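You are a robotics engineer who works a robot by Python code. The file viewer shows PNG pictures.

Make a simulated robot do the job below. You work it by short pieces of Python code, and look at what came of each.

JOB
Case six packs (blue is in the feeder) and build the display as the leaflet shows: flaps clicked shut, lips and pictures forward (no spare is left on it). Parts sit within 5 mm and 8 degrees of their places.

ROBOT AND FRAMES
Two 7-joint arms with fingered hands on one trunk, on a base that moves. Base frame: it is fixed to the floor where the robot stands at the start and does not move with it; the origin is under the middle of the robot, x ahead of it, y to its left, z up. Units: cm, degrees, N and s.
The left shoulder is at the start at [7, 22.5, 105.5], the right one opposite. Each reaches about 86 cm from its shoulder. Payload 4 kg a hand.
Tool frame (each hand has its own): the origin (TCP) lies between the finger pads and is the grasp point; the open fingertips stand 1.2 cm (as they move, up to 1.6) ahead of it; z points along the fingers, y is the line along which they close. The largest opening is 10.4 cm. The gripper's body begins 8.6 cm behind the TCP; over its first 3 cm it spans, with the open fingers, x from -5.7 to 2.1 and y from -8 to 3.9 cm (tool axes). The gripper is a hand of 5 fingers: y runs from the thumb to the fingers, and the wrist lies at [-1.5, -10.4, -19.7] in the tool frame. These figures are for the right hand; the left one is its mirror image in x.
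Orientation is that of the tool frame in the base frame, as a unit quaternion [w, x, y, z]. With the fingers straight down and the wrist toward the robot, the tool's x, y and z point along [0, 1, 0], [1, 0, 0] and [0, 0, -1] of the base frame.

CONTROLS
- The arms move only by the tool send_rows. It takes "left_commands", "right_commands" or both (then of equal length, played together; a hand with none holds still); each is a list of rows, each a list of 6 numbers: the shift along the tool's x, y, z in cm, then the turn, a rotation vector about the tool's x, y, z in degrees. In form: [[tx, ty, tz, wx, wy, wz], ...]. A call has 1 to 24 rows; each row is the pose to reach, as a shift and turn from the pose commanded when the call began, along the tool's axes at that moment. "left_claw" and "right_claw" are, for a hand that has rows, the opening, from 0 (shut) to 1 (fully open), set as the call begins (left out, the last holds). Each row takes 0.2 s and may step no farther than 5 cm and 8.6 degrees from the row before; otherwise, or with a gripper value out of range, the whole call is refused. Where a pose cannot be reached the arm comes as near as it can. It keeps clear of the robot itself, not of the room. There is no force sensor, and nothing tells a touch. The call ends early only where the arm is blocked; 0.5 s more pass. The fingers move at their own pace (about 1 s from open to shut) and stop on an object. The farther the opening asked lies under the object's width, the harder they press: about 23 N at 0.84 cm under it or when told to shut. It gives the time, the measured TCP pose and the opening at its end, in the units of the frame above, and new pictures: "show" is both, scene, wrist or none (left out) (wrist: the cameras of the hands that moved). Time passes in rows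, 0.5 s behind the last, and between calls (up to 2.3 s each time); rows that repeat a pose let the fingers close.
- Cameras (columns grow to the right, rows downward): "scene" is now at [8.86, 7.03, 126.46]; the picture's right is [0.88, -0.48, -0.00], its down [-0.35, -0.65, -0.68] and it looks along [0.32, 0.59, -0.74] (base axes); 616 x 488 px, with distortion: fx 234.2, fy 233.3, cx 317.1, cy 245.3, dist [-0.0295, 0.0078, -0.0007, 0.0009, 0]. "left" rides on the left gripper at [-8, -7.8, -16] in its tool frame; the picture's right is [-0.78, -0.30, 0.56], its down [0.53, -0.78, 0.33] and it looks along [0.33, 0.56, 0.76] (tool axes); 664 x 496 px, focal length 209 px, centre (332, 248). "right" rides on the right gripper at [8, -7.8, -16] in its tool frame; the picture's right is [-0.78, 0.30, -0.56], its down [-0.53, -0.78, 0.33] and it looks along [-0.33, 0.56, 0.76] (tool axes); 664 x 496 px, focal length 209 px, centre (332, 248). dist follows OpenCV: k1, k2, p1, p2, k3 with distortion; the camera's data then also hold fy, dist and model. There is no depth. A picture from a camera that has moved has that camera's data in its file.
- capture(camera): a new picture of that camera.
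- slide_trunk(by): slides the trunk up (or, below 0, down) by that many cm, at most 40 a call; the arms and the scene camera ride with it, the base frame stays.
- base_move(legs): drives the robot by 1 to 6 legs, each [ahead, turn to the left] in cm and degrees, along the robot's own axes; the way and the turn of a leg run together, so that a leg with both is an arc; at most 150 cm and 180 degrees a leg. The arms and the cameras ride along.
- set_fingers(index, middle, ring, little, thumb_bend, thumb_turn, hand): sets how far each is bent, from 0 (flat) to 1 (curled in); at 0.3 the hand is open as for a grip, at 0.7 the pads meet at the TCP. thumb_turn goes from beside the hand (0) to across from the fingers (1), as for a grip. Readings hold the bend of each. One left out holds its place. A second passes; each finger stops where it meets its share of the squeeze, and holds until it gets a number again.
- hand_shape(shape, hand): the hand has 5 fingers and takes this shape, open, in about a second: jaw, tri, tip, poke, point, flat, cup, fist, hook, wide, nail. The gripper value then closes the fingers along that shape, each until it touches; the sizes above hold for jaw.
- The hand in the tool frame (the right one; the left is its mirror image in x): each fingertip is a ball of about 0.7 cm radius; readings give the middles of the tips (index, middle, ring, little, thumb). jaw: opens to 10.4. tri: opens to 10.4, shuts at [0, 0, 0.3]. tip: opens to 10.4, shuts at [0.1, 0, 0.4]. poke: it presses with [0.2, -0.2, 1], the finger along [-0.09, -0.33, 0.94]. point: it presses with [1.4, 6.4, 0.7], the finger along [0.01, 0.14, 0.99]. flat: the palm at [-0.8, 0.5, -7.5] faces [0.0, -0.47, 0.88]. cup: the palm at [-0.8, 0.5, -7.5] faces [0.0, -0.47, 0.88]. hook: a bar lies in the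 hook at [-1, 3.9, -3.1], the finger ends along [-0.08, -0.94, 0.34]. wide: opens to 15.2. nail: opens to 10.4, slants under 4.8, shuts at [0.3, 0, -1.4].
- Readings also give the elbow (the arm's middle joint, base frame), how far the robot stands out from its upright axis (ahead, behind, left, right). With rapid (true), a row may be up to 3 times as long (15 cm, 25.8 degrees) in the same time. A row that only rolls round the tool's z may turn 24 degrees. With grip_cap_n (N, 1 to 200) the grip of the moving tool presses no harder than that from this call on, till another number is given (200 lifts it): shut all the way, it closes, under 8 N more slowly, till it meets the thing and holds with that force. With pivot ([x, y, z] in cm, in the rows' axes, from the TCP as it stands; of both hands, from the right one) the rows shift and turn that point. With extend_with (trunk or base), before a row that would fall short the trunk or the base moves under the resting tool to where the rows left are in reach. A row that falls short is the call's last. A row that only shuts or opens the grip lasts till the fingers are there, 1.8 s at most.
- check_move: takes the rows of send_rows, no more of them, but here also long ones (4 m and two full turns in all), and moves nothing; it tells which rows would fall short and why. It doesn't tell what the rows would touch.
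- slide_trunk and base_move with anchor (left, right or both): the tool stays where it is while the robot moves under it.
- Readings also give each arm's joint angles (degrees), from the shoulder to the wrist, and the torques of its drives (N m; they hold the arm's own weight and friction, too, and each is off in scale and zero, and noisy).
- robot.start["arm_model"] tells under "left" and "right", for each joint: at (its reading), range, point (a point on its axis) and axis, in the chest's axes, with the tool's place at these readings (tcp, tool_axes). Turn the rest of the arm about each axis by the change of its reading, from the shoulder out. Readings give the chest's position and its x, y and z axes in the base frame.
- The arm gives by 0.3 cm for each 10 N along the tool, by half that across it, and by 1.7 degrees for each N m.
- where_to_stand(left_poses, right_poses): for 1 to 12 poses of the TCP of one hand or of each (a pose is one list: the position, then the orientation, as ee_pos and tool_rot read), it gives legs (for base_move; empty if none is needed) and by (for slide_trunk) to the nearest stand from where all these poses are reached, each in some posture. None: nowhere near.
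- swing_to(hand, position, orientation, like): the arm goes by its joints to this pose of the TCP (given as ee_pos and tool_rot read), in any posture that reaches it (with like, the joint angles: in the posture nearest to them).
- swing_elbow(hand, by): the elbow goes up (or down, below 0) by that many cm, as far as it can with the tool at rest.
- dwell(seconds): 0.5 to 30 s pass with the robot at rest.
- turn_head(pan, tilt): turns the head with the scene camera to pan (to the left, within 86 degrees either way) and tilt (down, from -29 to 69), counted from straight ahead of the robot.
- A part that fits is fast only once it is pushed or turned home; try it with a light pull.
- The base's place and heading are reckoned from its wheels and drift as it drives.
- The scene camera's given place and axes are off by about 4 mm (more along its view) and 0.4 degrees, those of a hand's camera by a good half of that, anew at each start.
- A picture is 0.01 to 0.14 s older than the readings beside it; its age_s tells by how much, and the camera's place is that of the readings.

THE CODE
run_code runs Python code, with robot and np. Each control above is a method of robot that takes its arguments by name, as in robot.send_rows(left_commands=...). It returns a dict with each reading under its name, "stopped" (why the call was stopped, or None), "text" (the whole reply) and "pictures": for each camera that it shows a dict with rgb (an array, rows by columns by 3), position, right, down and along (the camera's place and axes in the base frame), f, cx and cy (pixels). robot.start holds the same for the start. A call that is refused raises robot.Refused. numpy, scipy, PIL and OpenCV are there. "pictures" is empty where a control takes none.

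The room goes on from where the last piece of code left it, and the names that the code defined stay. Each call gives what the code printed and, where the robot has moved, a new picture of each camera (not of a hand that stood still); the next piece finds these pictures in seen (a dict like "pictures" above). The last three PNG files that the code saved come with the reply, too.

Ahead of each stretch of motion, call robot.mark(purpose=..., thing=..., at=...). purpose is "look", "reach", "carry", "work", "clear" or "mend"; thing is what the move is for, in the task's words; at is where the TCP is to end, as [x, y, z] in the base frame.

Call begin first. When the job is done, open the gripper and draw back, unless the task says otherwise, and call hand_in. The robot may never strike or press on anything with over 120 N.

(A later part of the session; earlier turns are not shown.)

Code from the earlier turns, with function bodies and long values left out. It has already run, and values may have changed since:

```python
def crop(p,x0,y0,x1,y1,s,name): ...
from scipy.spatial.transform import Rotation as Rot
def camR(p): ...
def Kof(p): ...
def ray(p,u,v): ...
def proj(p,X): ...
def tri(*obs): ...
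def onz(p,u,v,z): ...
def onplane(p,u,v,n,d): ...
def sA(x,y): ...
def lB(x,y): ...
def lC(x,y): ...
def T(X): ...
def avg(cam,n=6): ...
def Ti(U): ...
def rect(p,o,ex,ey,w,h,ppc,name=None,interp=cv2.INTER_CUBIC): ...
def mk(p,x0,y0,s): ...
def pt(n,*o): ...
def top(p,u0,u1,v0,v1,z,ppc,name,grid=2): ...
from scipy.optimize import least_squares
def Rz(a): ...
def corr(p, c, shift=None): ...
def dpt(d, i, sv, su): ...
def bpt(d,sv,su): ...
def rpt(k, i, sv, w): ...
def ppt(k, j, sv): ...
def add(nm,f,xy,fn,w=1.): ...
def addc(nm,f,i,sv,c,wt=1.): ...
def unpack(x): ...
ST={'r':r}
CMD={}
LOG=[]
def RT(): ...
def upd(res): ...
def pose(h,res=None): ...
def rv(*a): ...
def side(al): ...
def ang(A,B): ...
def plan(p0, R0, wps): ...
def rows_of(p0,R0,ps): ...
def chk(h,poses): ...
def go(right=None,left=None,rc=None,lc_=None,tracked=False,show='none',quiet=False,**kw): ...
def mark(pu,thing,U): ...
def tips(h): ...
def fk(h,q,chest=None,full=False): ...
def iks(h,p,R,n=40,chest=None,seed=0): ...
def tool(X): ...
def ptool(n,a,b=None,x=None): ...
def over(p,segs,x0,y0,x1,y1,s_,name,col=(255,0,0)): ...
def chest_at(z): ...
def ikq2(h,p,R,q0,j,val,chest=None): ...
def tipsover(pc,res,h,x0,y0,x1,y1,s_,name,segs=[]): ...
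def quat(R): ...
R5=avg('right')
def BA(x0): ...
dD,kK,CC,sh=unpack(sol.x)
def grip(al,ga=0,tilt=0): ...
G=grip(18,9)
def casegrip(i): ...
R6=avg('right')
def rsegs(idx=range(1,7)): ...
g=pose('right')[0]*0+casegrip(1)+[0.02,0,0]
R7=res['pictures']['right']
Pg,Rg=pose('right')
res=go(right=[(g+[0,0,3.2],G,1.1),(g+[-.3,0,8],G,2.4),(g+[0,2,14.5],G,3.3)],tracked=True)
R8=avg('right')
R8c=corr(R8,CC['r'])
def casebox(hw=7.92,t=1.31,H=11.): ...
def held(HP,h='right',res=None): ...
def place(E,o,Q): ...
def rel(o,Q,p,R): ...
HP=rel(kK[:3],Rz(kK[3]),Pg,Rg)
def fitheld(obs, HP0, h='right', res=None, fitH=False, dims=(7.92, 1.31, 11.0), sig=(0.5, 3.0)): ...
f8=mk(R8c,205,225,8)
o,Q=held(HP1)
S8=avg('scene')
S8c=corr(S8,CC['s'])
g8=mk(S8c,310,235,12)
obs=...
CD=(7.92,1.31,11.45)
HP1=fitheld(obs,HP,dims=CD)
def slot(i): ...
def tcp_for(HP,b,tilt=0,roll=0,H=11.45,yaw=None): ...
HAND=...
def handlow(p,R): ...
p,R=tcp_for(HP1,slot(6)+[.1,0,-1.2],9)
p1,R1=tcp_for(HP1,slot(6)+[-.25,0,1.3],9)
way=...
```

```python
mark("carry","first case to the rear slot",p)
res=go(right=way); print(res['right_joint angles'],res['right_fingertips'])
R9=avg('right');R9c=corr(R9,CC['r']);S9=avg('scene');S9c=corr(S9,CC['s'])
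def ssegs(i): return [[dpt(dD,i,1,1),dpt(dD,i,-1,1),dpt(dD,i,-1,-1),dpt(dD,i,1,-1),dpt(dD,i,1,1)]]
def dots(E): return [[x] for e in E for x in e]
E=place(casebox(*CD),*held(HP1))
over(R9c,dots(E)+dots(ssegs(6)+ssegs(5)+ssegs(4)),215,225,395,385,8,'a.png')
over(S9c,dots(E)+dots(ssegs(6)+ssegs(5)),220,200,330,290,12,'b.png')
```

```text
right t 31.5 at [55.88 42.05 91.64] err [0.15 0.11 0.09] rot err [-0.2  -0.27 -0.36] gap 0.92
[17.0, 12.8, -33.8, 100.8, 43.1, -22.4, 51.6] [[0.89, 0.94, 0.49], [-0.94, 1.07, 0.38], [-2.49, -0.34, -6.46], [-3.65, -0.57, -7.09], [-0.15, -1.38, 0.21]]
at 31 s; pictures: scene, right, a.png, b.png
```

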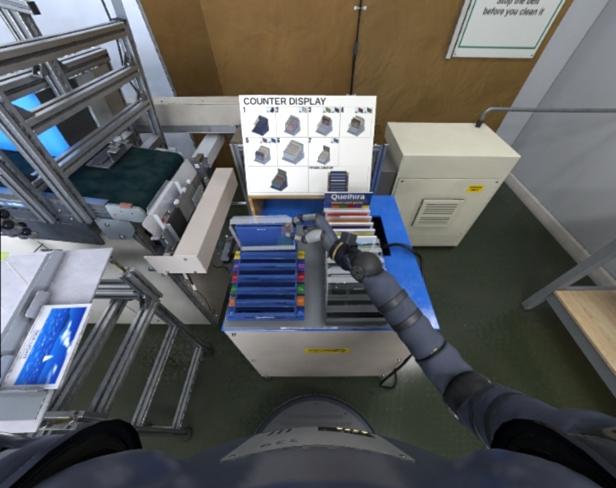

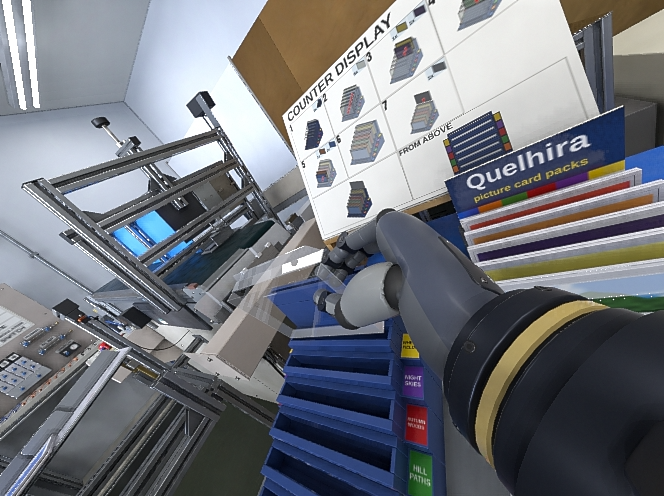

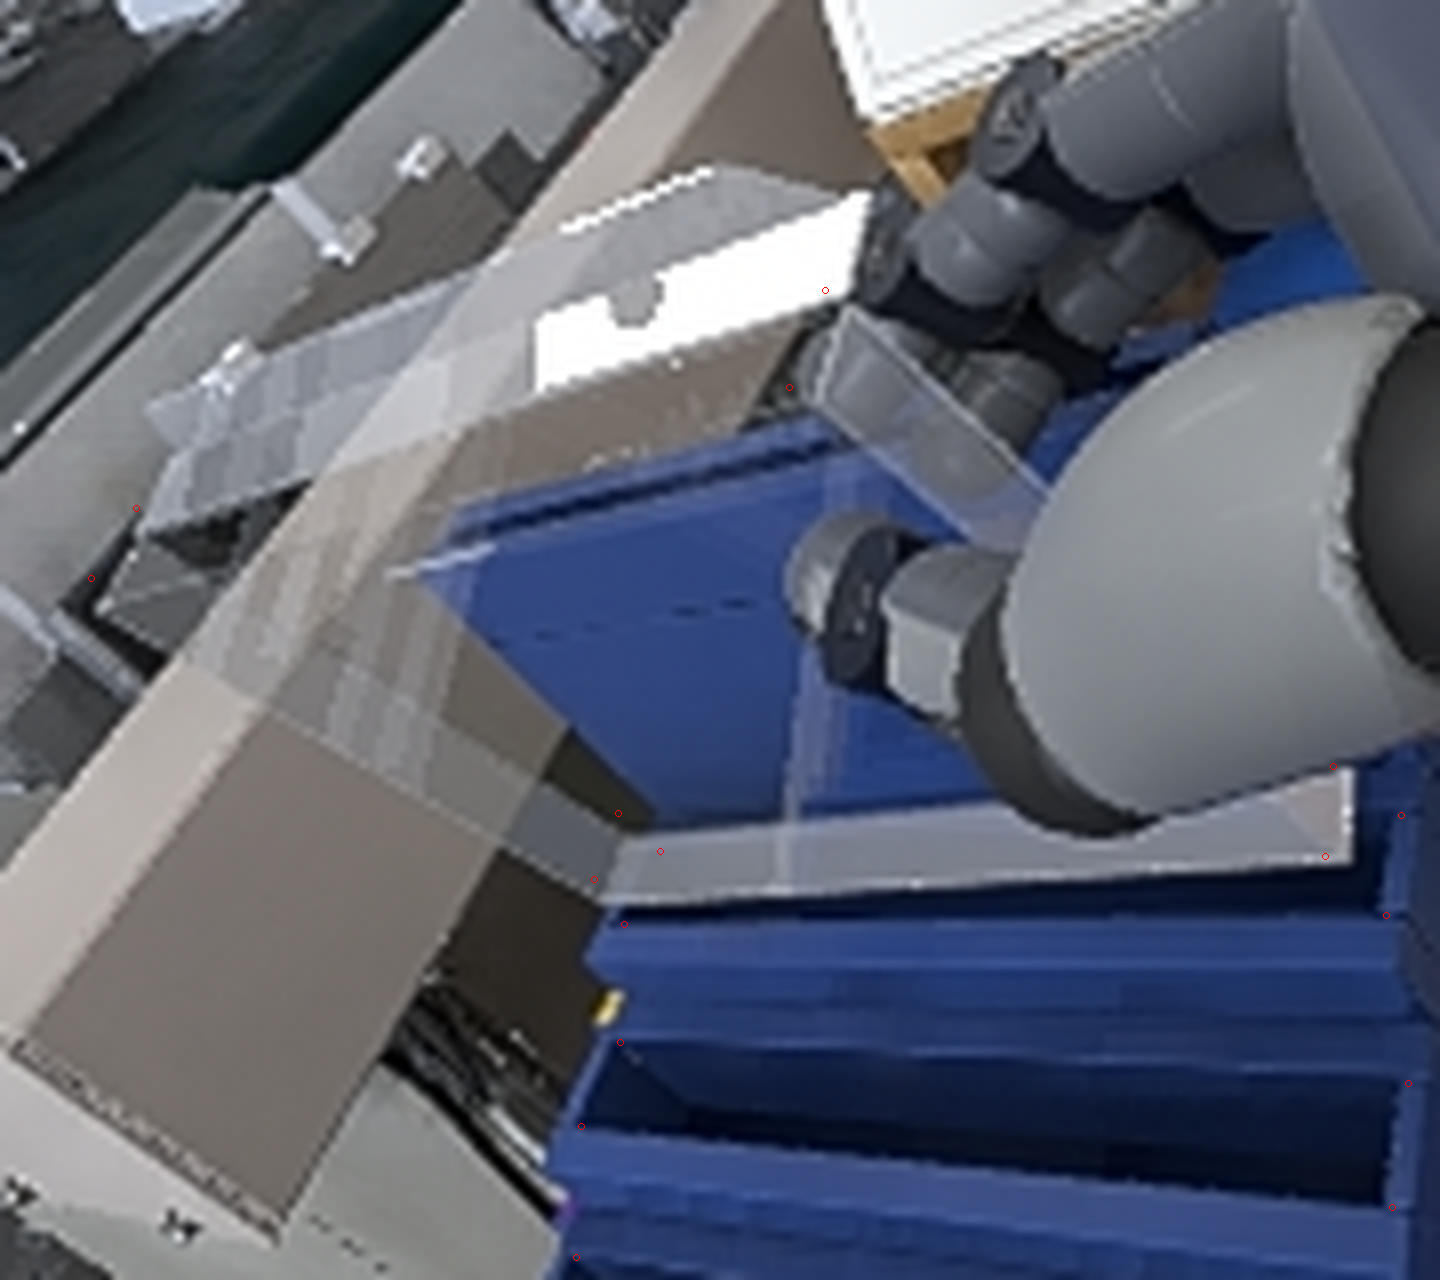

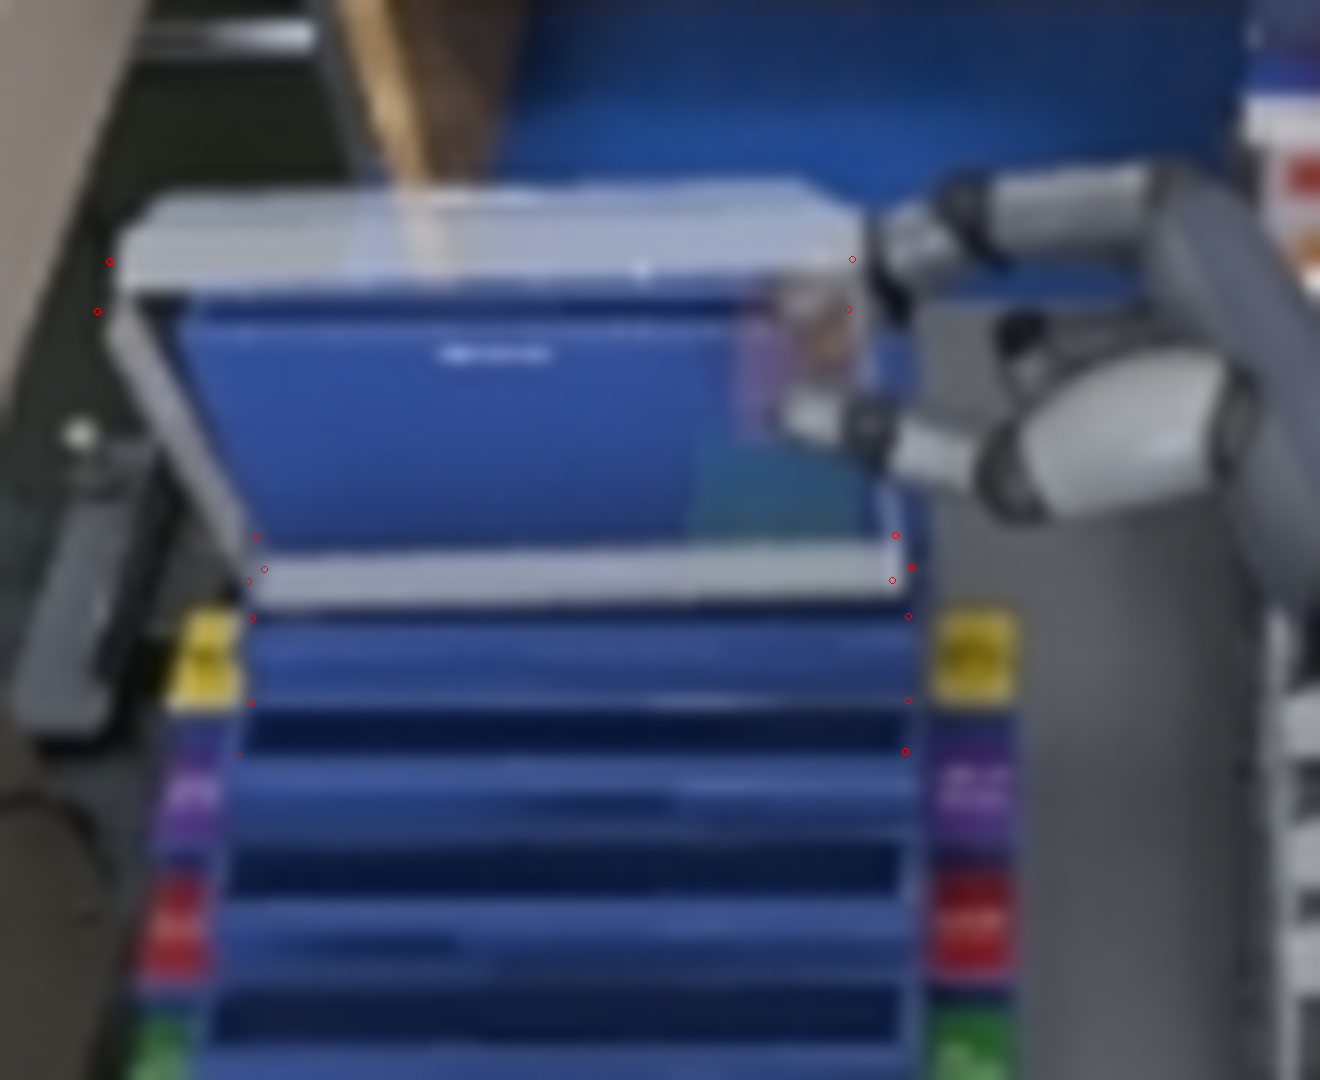

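```python
def tie(pc,pts,sig=(.08,.12)):
    X=np.array([x for x,_ in pts]);uv=np.array([u for _,u in pts])
    f=lambda c:np.r_[((proj(corr(pc,c),X)-uv)/.5).ravel(),c[:3]/sig[0],c[3:]/sig[1]]
    s_=least_squares(f,np.zeros(6)); print('tie',s_.x,'res',s_.fun[:-6]*.5); return corr(pc,s_.x)
def uvf(x0,y0,s_): return lambda x,y:(x0+x/s_-.5,y0+y/s_-.5)
a=uvf(215,225,8);b=uvf(220,200,12)
Rt=tie(R9c,[(dpt(dD,6,1,-1),a(612,924)),(dpt(dD,6,-1,-1),a(1380,913)),(dpt(dD,5,1,1),a(612,1040)),(dpt(dD,5,1,-1),a(574,1125)),(dpt(dD,5,-1,1),a(1397,1078)),(dpt(dD,5,-1,-1),a(1383,1206)),(bpt(dD,1,-1),a(415,575))])
St=tie(S9c,[(dpt(dD,5,1,-1),b(240,755)),(dpt(dD,5,-1,-1),b(903,756)),(dpt(dD,5,1,1),b(250,708)),(dpt(dD,5,-1,1),b(905,708))])
KEY=dict(TRF=(-1,-1,1),TRH=(1,-1,1),TLF=(-1,1,1),TLH=(1,1,1),BLF=(-1,1,0),BLR=(1,1,0),BRF=(-1,-1,0),BRR=(1,-1,0))
def ob(c,f,**k): return [(c,*f(*xy),KEY[n]) for n,xy in k.items()]
obs=ob(Rt,a,TRF=(812,405),TRH=(848,305),TLF=(100,608),TLH=(138,537),BLF=(600,906),BLR=(622,840),BRF=(1350,860),BRR=(1353,765))+ob(St,b,BLF=(255,608),BRF=(905,592),BLR=(262,560),BRR=(905,542),TLH=(118,293),TRH=(865,272))
HP2=fitheld(obs,HP1,dims=CD)
def report(HP,ref,H=11.45,hw=7.92,h='right'):
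    o,Q=held(HP,h); print('roll/tilt/yaw',np.degrees(Rot.from_matrix(Q).as_rotvec()),'bottom L',o+Q@[0,hw,-H]-ref-[0,hw,0],'R',o+Q@[0,-hw,-H]-ref+[0,hw,0])
report(HP2,slot(6))
```

```text
tie [ 0.08  0.02  0.02 -0.01  0.16  0.04] res [ 0.43 -0.03 -0.39  0.05  0.04  0.3  -0.19  0.18  0.15  0.45 -0.14 -0.13  0.73 -0.84]
tie [ 0.01 -0.02 -0.    0.06  0.01 -0.  ] res [-0.26  0.27  0.13 -0.03 -0.03 -0.14  0.22 -0.35]
fit [-0.2  -0.21 -0.39 -0.1  -0.34  1.45  0.  ] sd [0.05 0.06 0.05 0.18 0.27 0.2  0.5 ] res px [ 0.52 -0.47 -0.05 -0.1  -0.62  0.39  0.04  0.35  0.27 -0.21  0.38 -0.28 -0.64  0.13 -0.35  0.73  0.44 -0.24 -0.12 -0.2   0.43 -0.06 -0.04  0.17  0.21 -0.16
 -0.23  0.13]
roll/tilt/yaw [-0.45 -9.6   0.98] bottom L [-0.21 -0.17  0.89] R [ 0.05 -0.16  1.04]
at 31 s; pictures: none, as the robot has not moved
```

```python
s6=slot(6)
w=[(*tcp_for(HP2,s6+[0,0,.55],9,1.2),.3),(*tcp_for(HP2,s6+[0,0,-.25],9,1.2),.27),(*tcp_for(HP2,s6+[.09,0,-1.2],9,0),.32)]
res=go(right=w); print(res['right_fingertips'])
def look(h='right',n=4):
    a_=avg(h,n);b_=avg('scene',n); return corr(a_,CC[h[0]]),corr(b_,CC['s'])
Rc,Sc=look()
E=place(casebox(*CD),*held(HP2))
over(Rc,dots(E)+dots(ssegs(6)+ssegs(5)+ssegs(4)),215,225,395,385,8,'a.png')
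over(Sc,dots(E)+dots(ssegs(6)+ssegs(5)),220,200,330,290,12,'b.png')
```

```text
right t 33.5 at [55.9  41.99 89.78] err [-0.12 -0.17  0.36] rot err [ 0.48 -0.21  0.18] gap 0.85
[[0.89, 0.94, 0.49], [-0.88, 0.94, 0.41], [-2.49, -0.34, -6.46], [-3.65, -0.57, -7.09], [-0.15, -1.38, 0.21]]
at 34 s; pictures: scene, right, a.png, b.png
```

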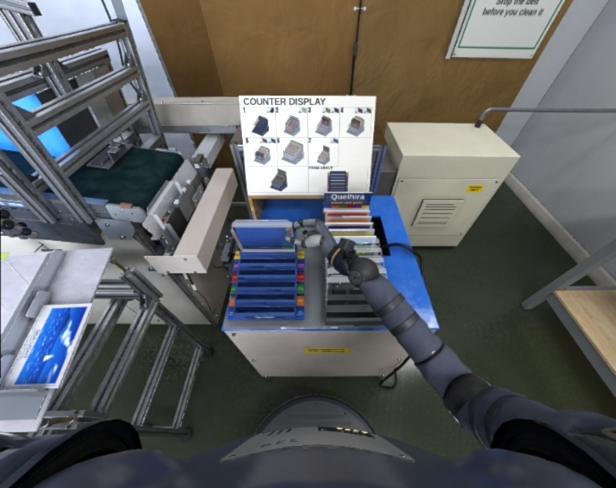

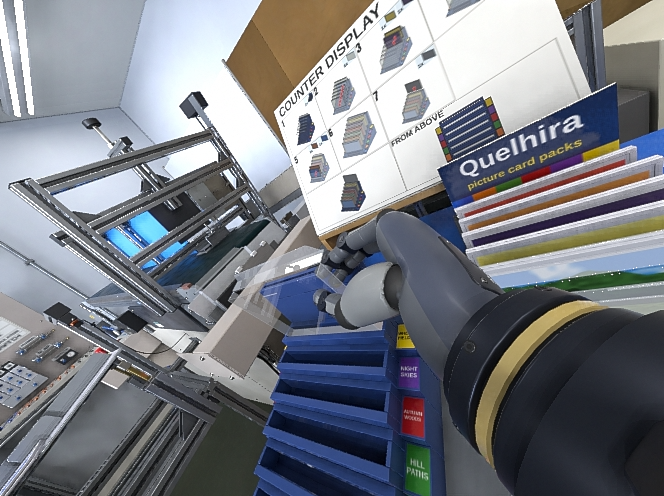

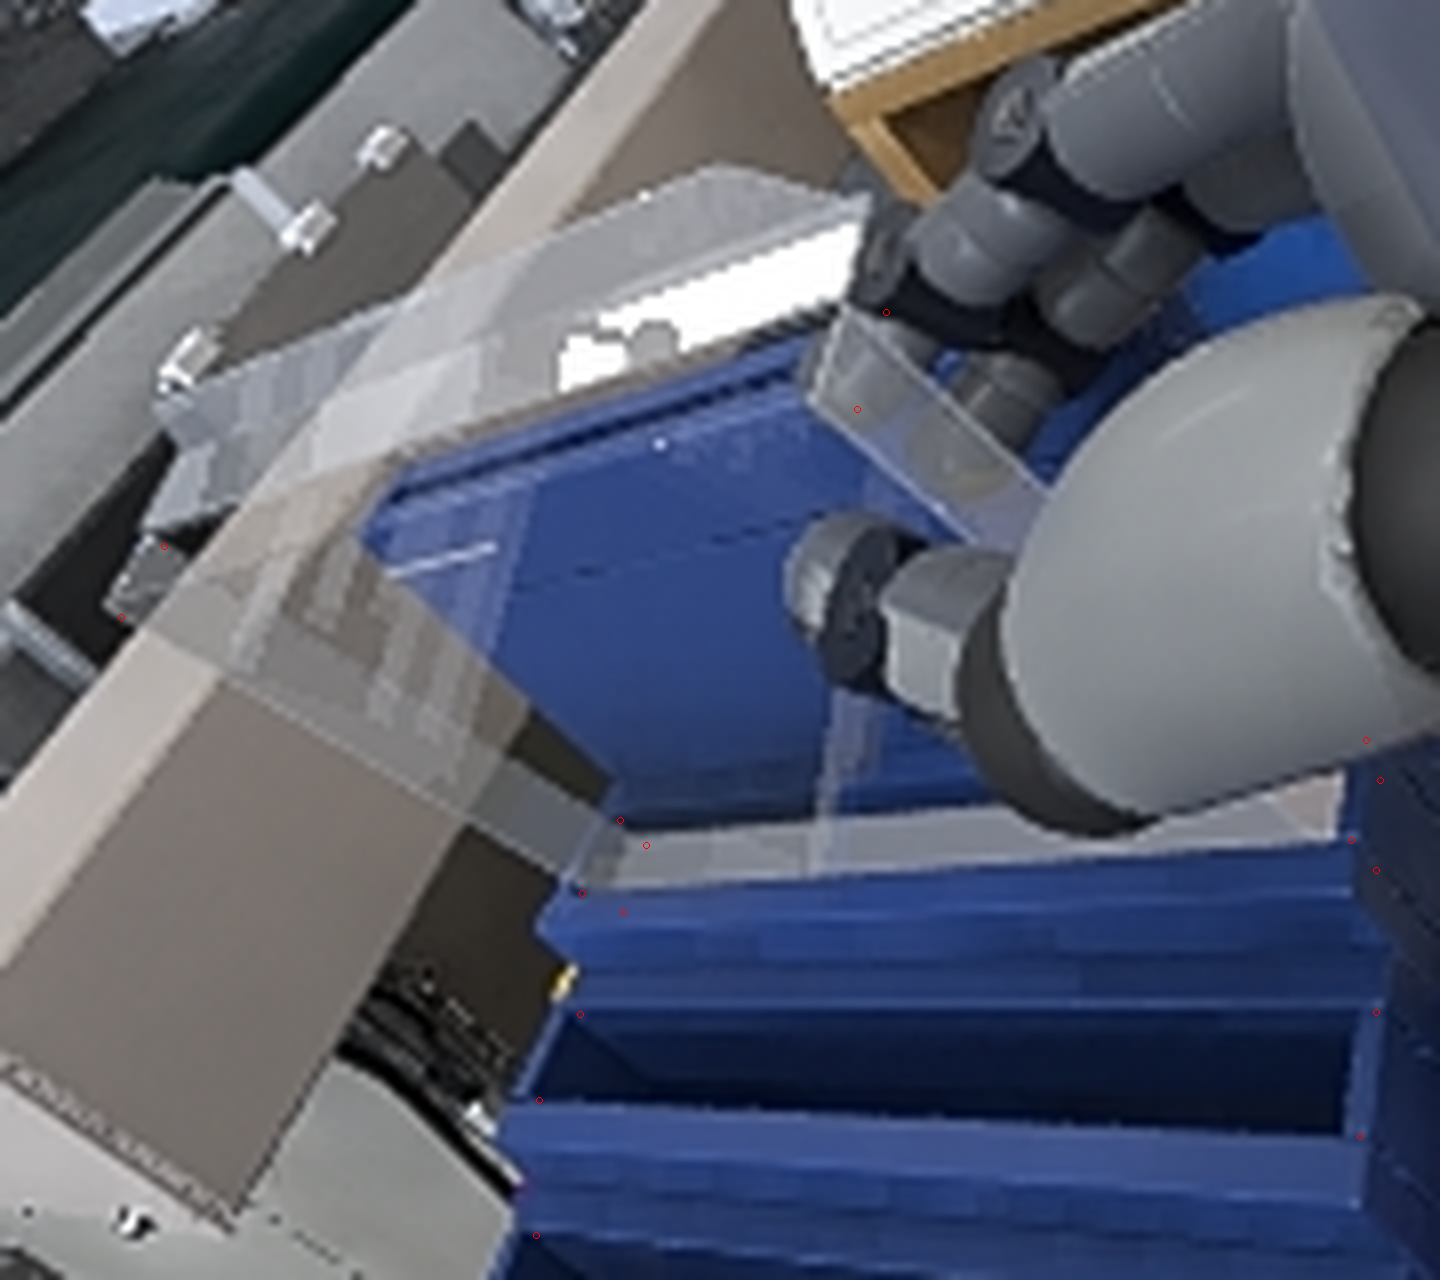

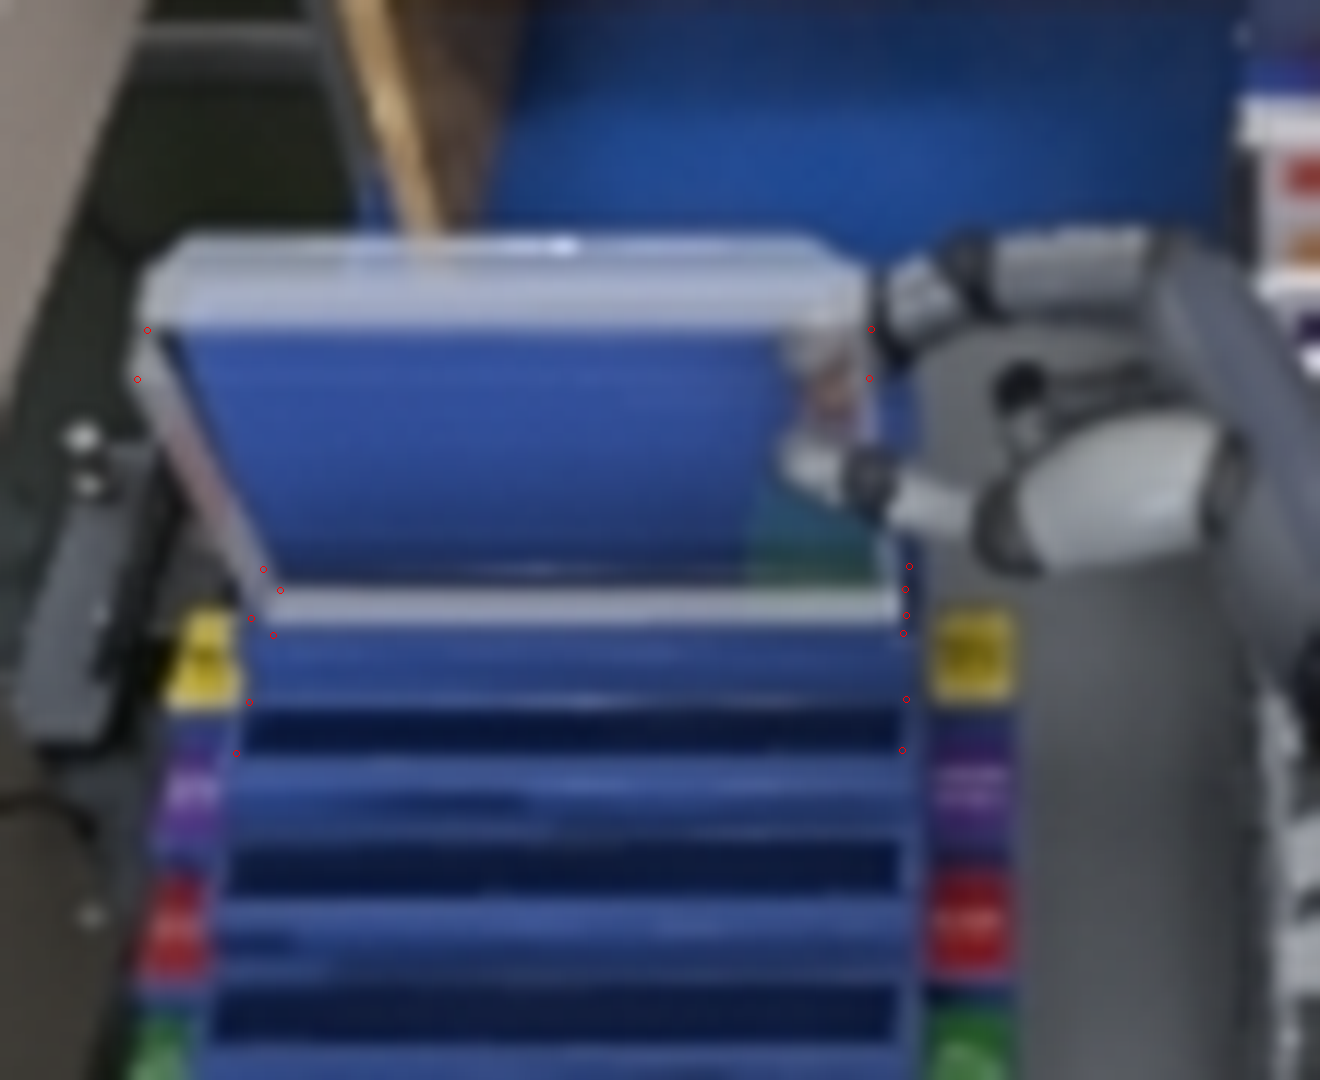

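```python
MOUNT={}
def ortho(R): U,_,Vt=np.linalg.svd(R); return U@Vt
for h in ('right','left'):
    pc=robot.start['pictures'][h]; p,R=pose(h,robot.start)
    MOUNT[h]=(R.T@(T(pc['position'])-p),R.T@RT().T@ortho(camR(pc))); print(MOUNT[h])
def campose(h,pc):
    Rc_=RT().T@ortho(camR(pc)); R=Rc_@MOUNT[h][1].T; return T(pc['position'])-R@MOUNT[h][0],R
def sync(h='right'):
    pc=robot.capture(camera=h)['pictures'][h]; p,R=campose(h,pc); ST['r']=dict(ST['r']); ST['r'][h+'_ee_pos']=Ti(p); ST['r'][h+'_tool_rot']=quat(R); return p,R
print('stale',pose('right')[0],'settled',sync()[0],'cmd(my guess)',CMD['right'][0])
print('R9 settled',campose('right',R9)[0],'R8',campose('right',R8)[0],'R6',campose('right',R6)[0],'R5',campose('right',R5)[0])
report(HP1,s6)
p,R=pose('right')
mark("clear","first case",[50,30,93])
res=go(right=[(p+[-.05,0,0],R,1),(p+[-.12,0,0],R,1),(p+[-.15,0,0],R,1),(p+[-.3,-2.2,.4],R,.8),(p+[-2,-7,3.5],R,2.5)],rc=0.175)
print(res['right_fingertips'])
Rc,Sc=look(); print(sync()[0],CMD['right'][0])
E=place(casebox(*CD),s6+[0,0,11.45-3.3],Rz(dD[3]))
over(Rc,dots(E)+dots(ssegs(6)+ssegs(5)+ssegs(4)),195,205,375,365,8,'a.png')
over(Sc,dots(E)+dots(ssegs(6)+ssegs(5)),220,200,330,290,12,'b.png')
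```

```text
(array([  7.98,  -7.76, -16.03]), array([[-0.78, -0.53, -0.33],
       [ 0.3 , -0.78,  0.56],
       [-0.56,  0.33,  0.76]]))
(array([ -7.87,  -7.9 , -15.72]), array([[-0.78,  0.53,  0.33],
       [-0.3 , -0.78,  0.56],
       [ 0.56,  0.33,  0.76]]))
stale [55.9  41.99 89.78] settled [55.81 42.22 89.88] cmd(my guess) [56.02 42.16 89.42]
R9 settled [55.81 42.06 91.53] R8 [39.43 18.99 95.66] R6 [39.26 16.96 81.19] R5 [38.22  7.99 87.57]
roll/tilt/yaw [ 0.67 -8.9  -1.37] bottom L [ 0.15  0.36 -0.17] R [-0.21  0.37 -0.38]
right t 36.4 at [53.84 35.25 92.8 ] err [ 0.03  0.03 -0.58] rot err [0.   0.42 0.15] gap 1.67
[[0.79, 1.62, 0.42], [-0.86, 1.56, 0.41], [-2.47, -0.64, -5.71], [-3.6, -0.83, -6.38], [0.0, -1.72, 0.36]]
[54.1  35.32 92.95] [53.81 35.22 93.38]
at 37 s; pictures: scene, right, a.png, b.png
```

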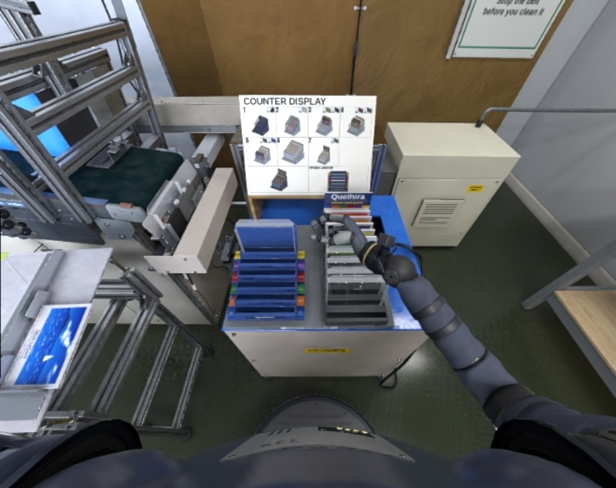

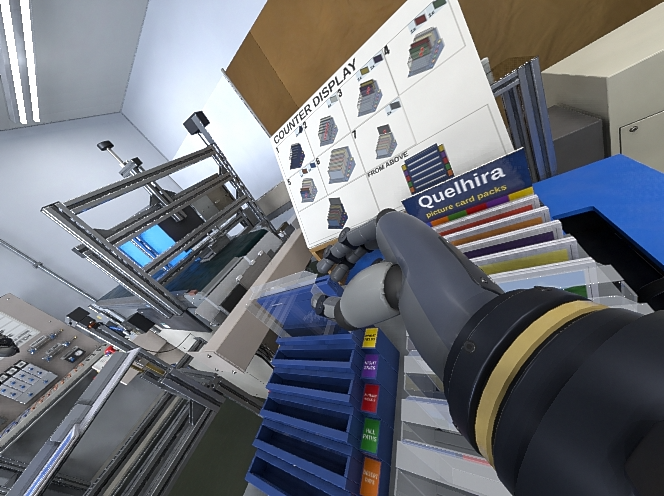

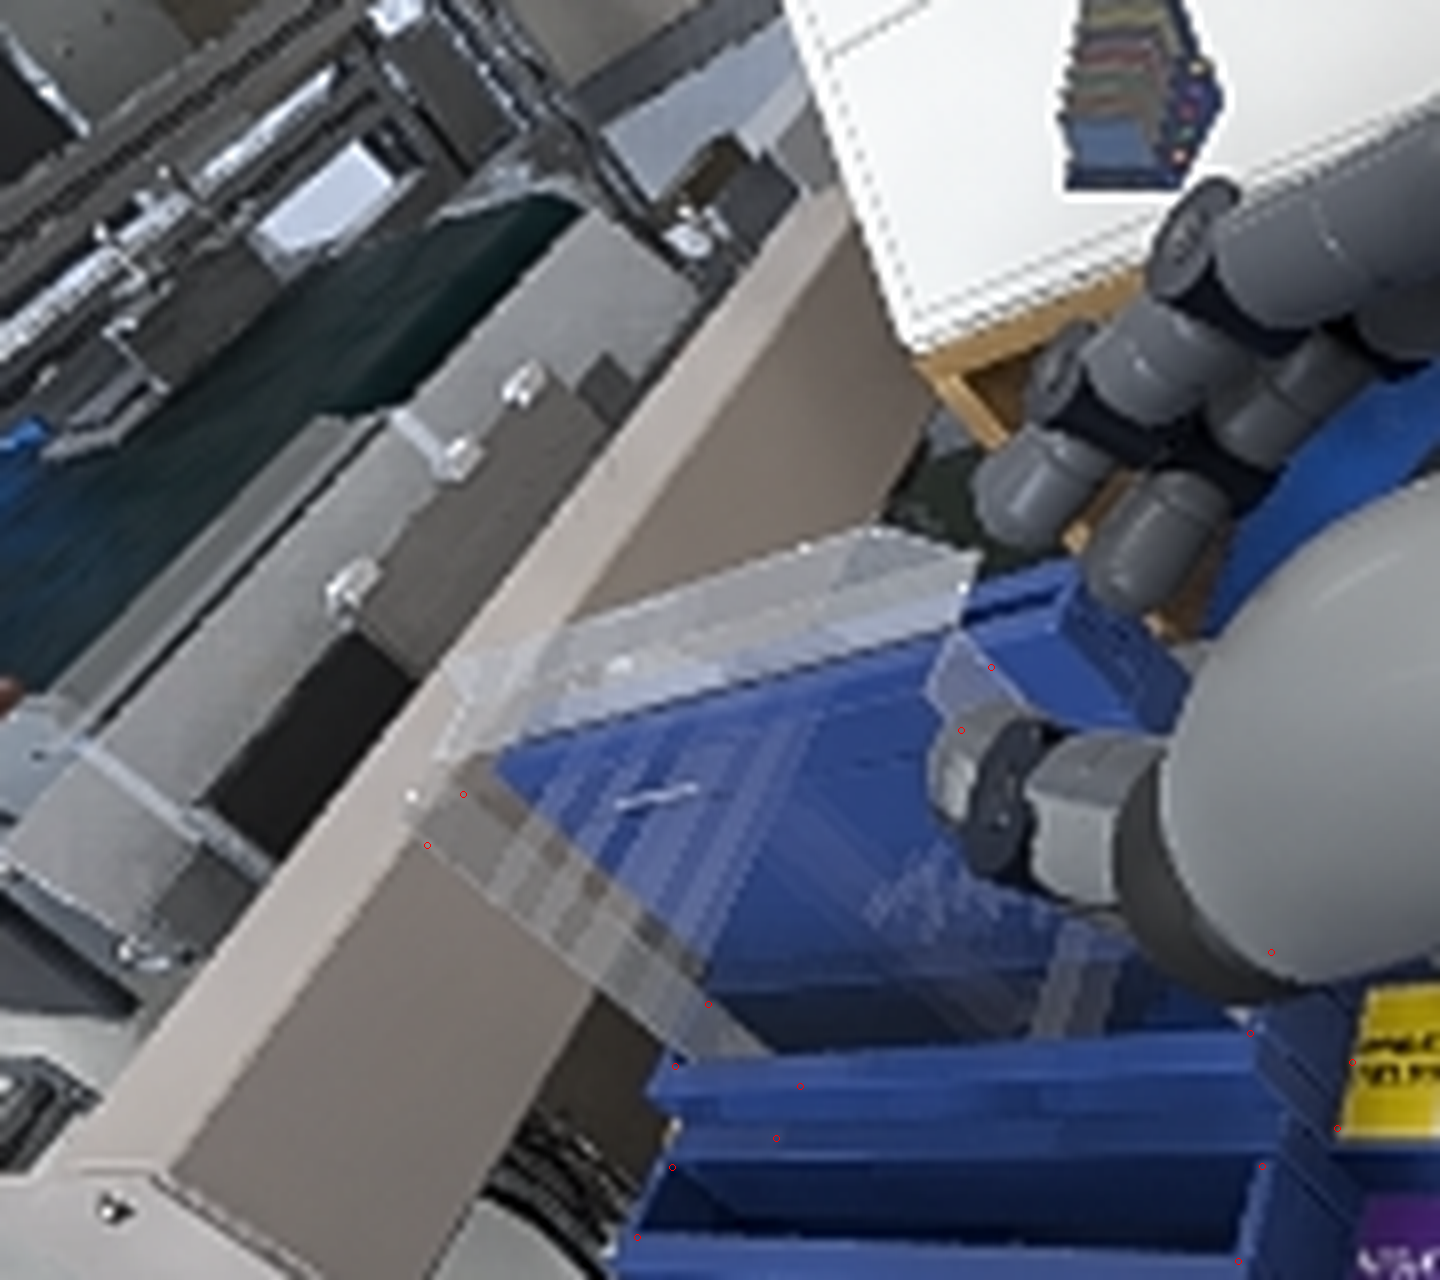

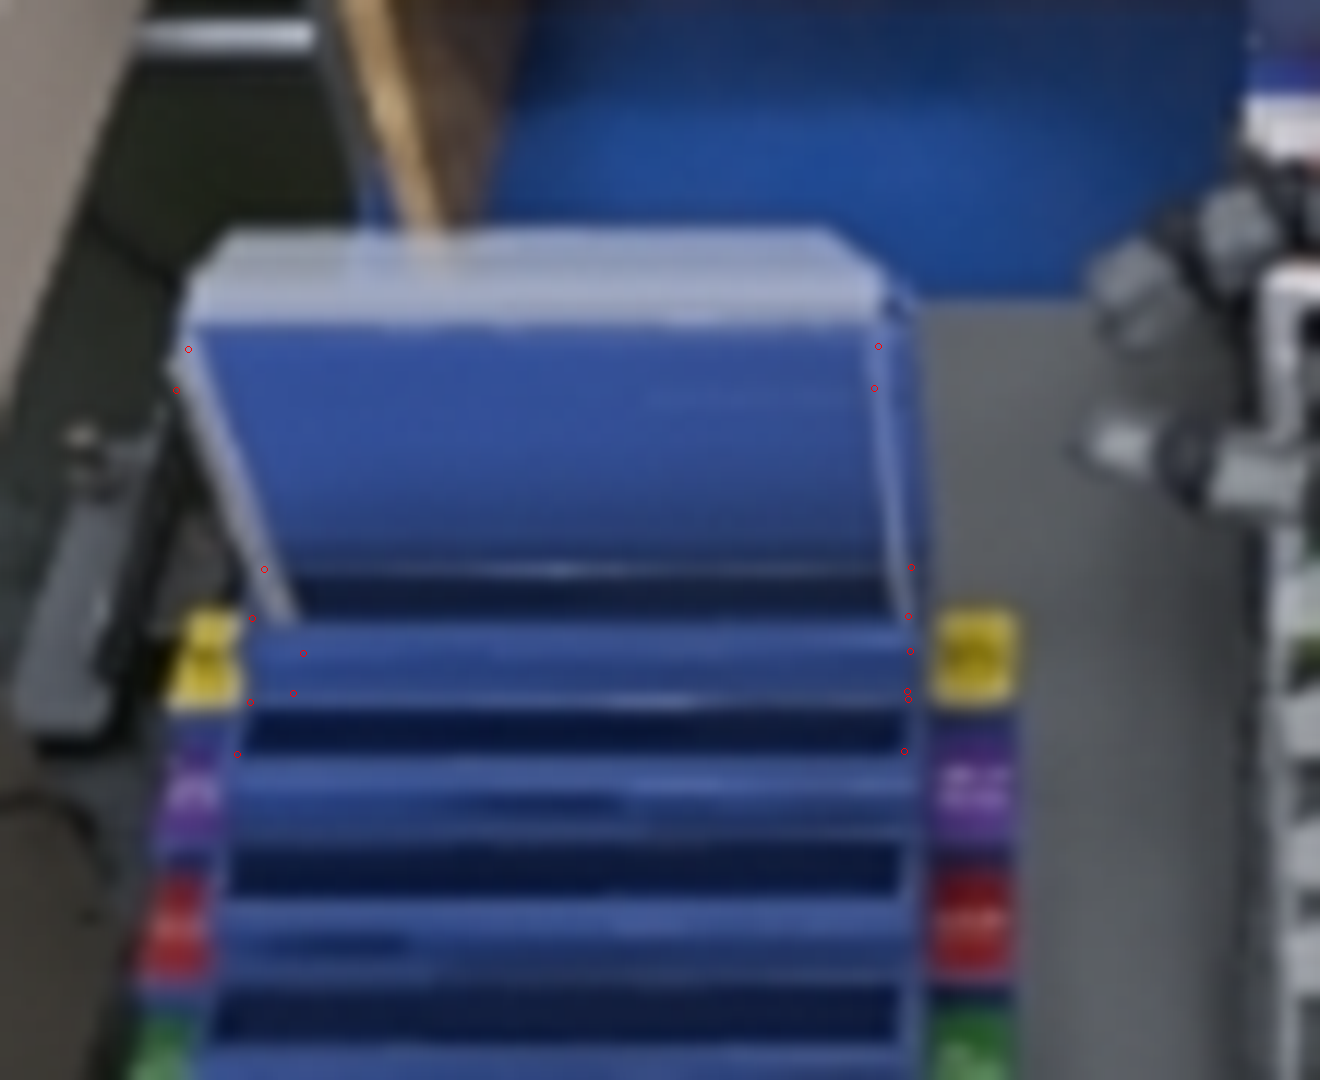

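```python
a=uvf(195,205,8);b=uvf(220,200,12)
Rt=tie(Rc,[(dpt(dD,6,1,-1),a(665,1060)),(dpt(dD,6,-1,-1),a(1238,1030)),(dpt(dD,5,1,1),a(665,1160)),(dpt(dD,5,1,-1),a(630,1233)),(dpt(dD,5,-1,1),a(1250,1160)),(dpt(dD,5,-1,-1),a(1228,1258)),(bpt(dD,1,-1),a(492,770)),(bpt(dD,-1,-1),a(1055,625))])
St=tie(Sc,[(dpt(dD,5,1,-1),b(240,755)),(dpt(dD,5,-1,-1),b(903,756)),(dpt(dD,5,1,1),b(250,708)),(dpt(dD,5,-1,1),b(905,708))])
print('true TCP by tie',campose('right',Rt)[0]-campose('right',Rc)[0])
pt('TRH',(Rt,*a(955,628)),(St,*b(878,322)));pt('TLH',(Rt,*a(436,758)),(St,*b(180,324)));pt('TLF',(Rt,*a(403,812)),(St,*b(168,368)));pt('flapR',(Rt,*a(980,553)),(St,*b(885,270)))
print(s6,ST['r']['right_joint angles'],ST['r']['chest position'])
over(Sc,rsegs(range(2,7)),310,235,420,335,12,'a.png')
over(Rc,rsegs(range(2,7)),380,240,664,496,5,'b.png')
```

```text
tie [ 0.11 -0.   -0.05 -0.07  0.12 -0.05] res [ 0.27  0.46  0.2  -0.06 -0.08  0.49 -0.17  0.16  0.18  0.29 -0.05 -0.12  0.04 -0.63  0.21 -0.45]
tie [ 0.   -0.02 -0.    0.06  0.01 -0.  ] res [-0.26  0.26  0.12 -0.04 -0.03 -0.14  0.21 -0.35]
true TCP by tie [-0.   -0.14 -0.08]
TRH [58.19 41.2  90.13] [0.02, 0.02]
TLH [58.4  57.14 90.08] [0.05, 0.05]
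TLF [57.1  57.16 89.96] [0.03, 0.03]
flapR [59.58 41.09 90.42] [0.03, 0.03]
[57.47 49.18 81.16] [13.5, 23.9, -30.2, 109.4, 50.1, -22.4, 53.7] [-14.61, 32.42, 115.59]
at 37 s; pictures: a.png, b.png
```

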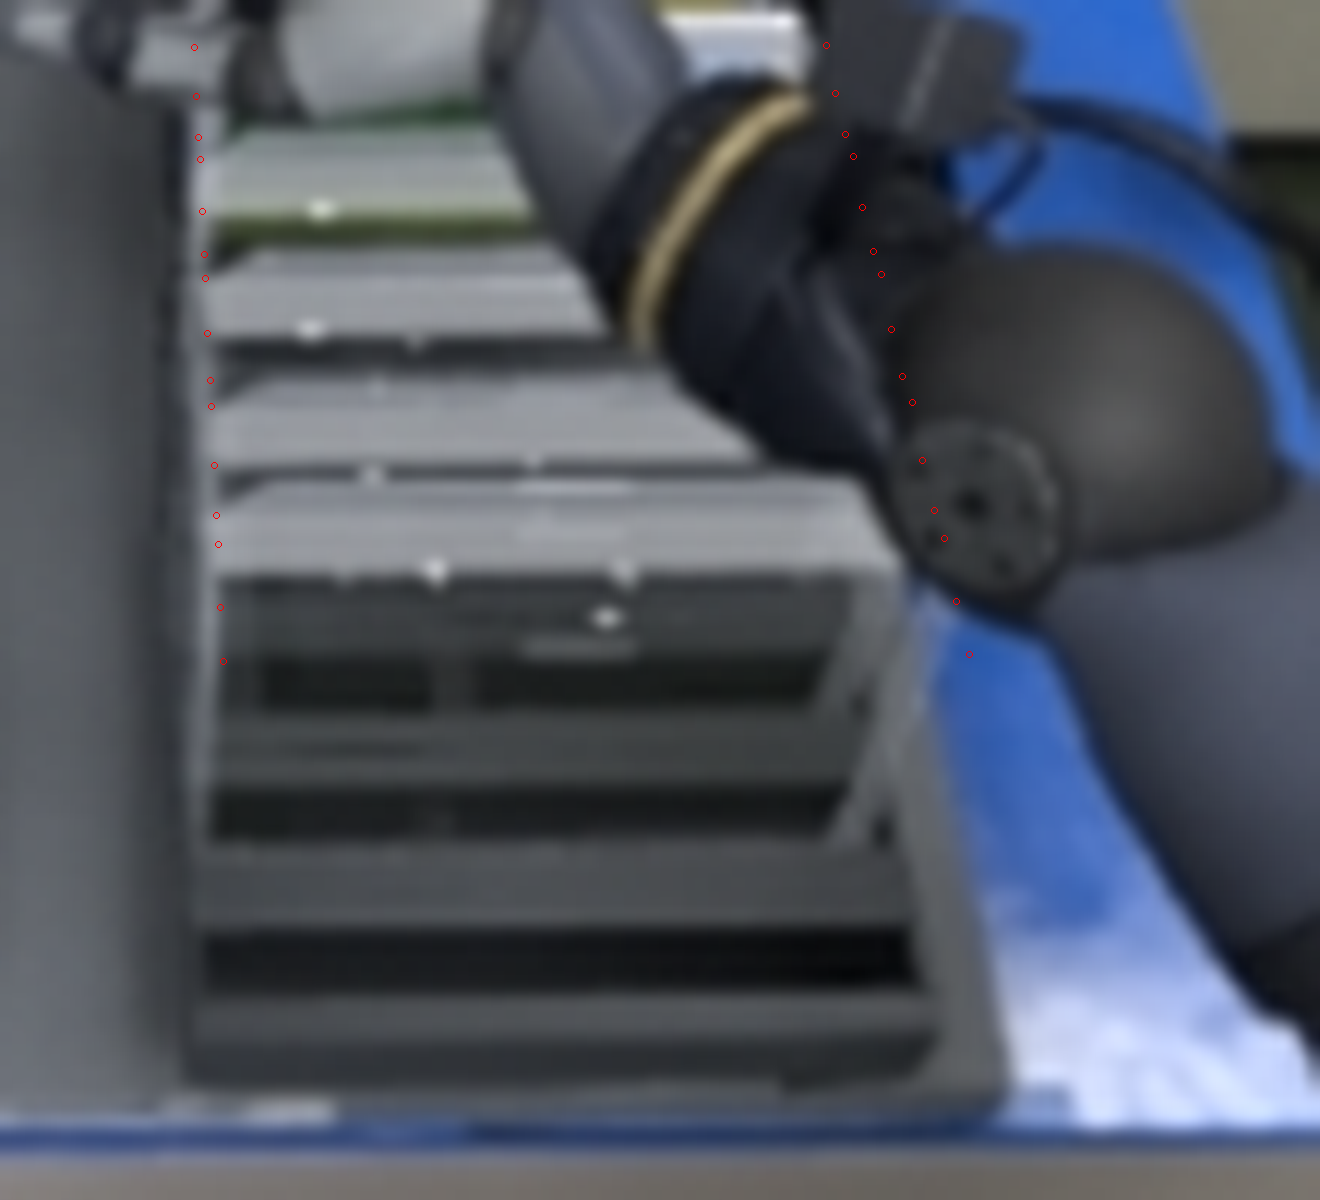

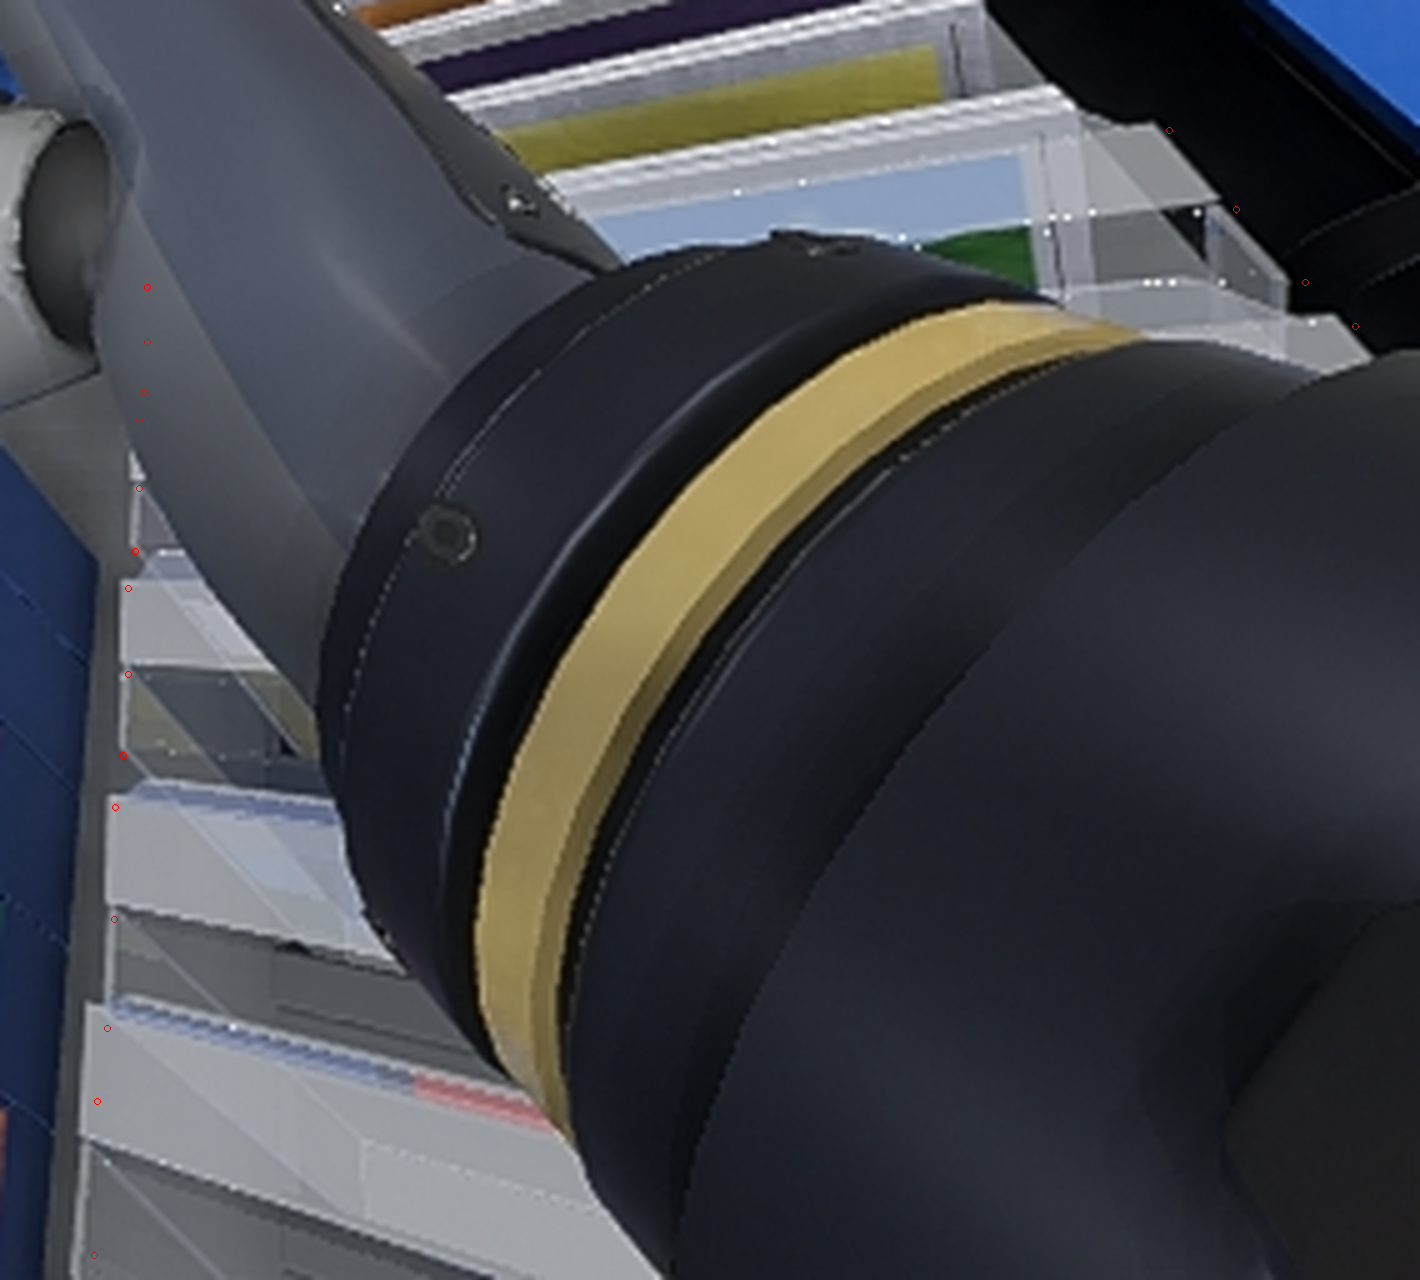

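```python
print('slot floor?',T(onplane(R9c,*uvf(215,225,8)(690,1110),Ti([0,1,0]),slot(5)[1]+8.16)),slot(5))
def upd(res): ST['r']=res; LOG.append({k:v for k,v in res.items() if k!='pictures'}); return res
def blend(A,B,w): return A[0]+(B[0]-A[0])*w, A[1]@Rot.from_rotvec(Rot.from_matrix(A[1].T@B[1]).as_rotvec()*w).as_matrix()
MOUNT['right']=(np.array([8,-7.8,-16.]),MOUNT['right'][1]); MOUNT['left']=(np.array([-8,-7.8,-16.]),MOUNT['left'][1])
def uncorr(pc,c): # camera with the mount correction taken off again
    R=camR(pc)@rv(*c[3:]).T; q=dict(pc); q.update(position=pc['position']-R@c[:3],right=R[:,0],down=R[:,1],along=R[:,2]); return q
def truepose(h,pt_): return campose(h,uncorr(pt_,CC[h[0]]))
tp=truepose('right',Rt); print(tp[0])
CMD['right']=blend(pose('right'),tp,.6)
G2=grip(24,9,2)
def pick_case(i,start):
    uc=kK[0]+(i-1)*kK[4]-.015; e=kK[1]-kK[5]
    g=np.array([uc-.3,e+.78,kK[2]-2.15])
    mark("reach","case %d"%i,g)
    w=start+[([uc+.5,e-3.2,86.5],G2,3.5),([uc+.5,e-2.6,g[2]+.3],G2,2.2),([uc+.45,e-.75,g[2]],G2,.9),(g,G2,.55)]
    return g,go(right=w,tracked=True)
g,res=pick_case(2,[([46,17,91.5],G2,4)])
print(res['right_joint angles'],tips('right')[[0,1,4]])
Rc,Sc=look(); print(campose('right',avg('right',1))[0])
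tipsover(Rc,res,'right',220,190,400,370,7.5,'a.png',rsegs(range(2,7)))
```

```text
slot floor? [54.86 57.35 77.72] [54.17 49.19 79.97]
[54.14 35.14 92.86]
right t 40.9 at [42.62 16.84 81.09] err [-0.09 -0.03  0.04] rot err [-0.07  0.04 -0.14] gap 1.66
[-21.0, 45.1, -8.5, 113.3, 108.1, -19.8, -3.9] [[44.27 17.31 81.8 ]
 [44.25 16.63 80.29]
 [40.99 17.41 80.78]]
[42.57 16.99 81.01]
at 41 s; pictures: scene, right, a.png
```

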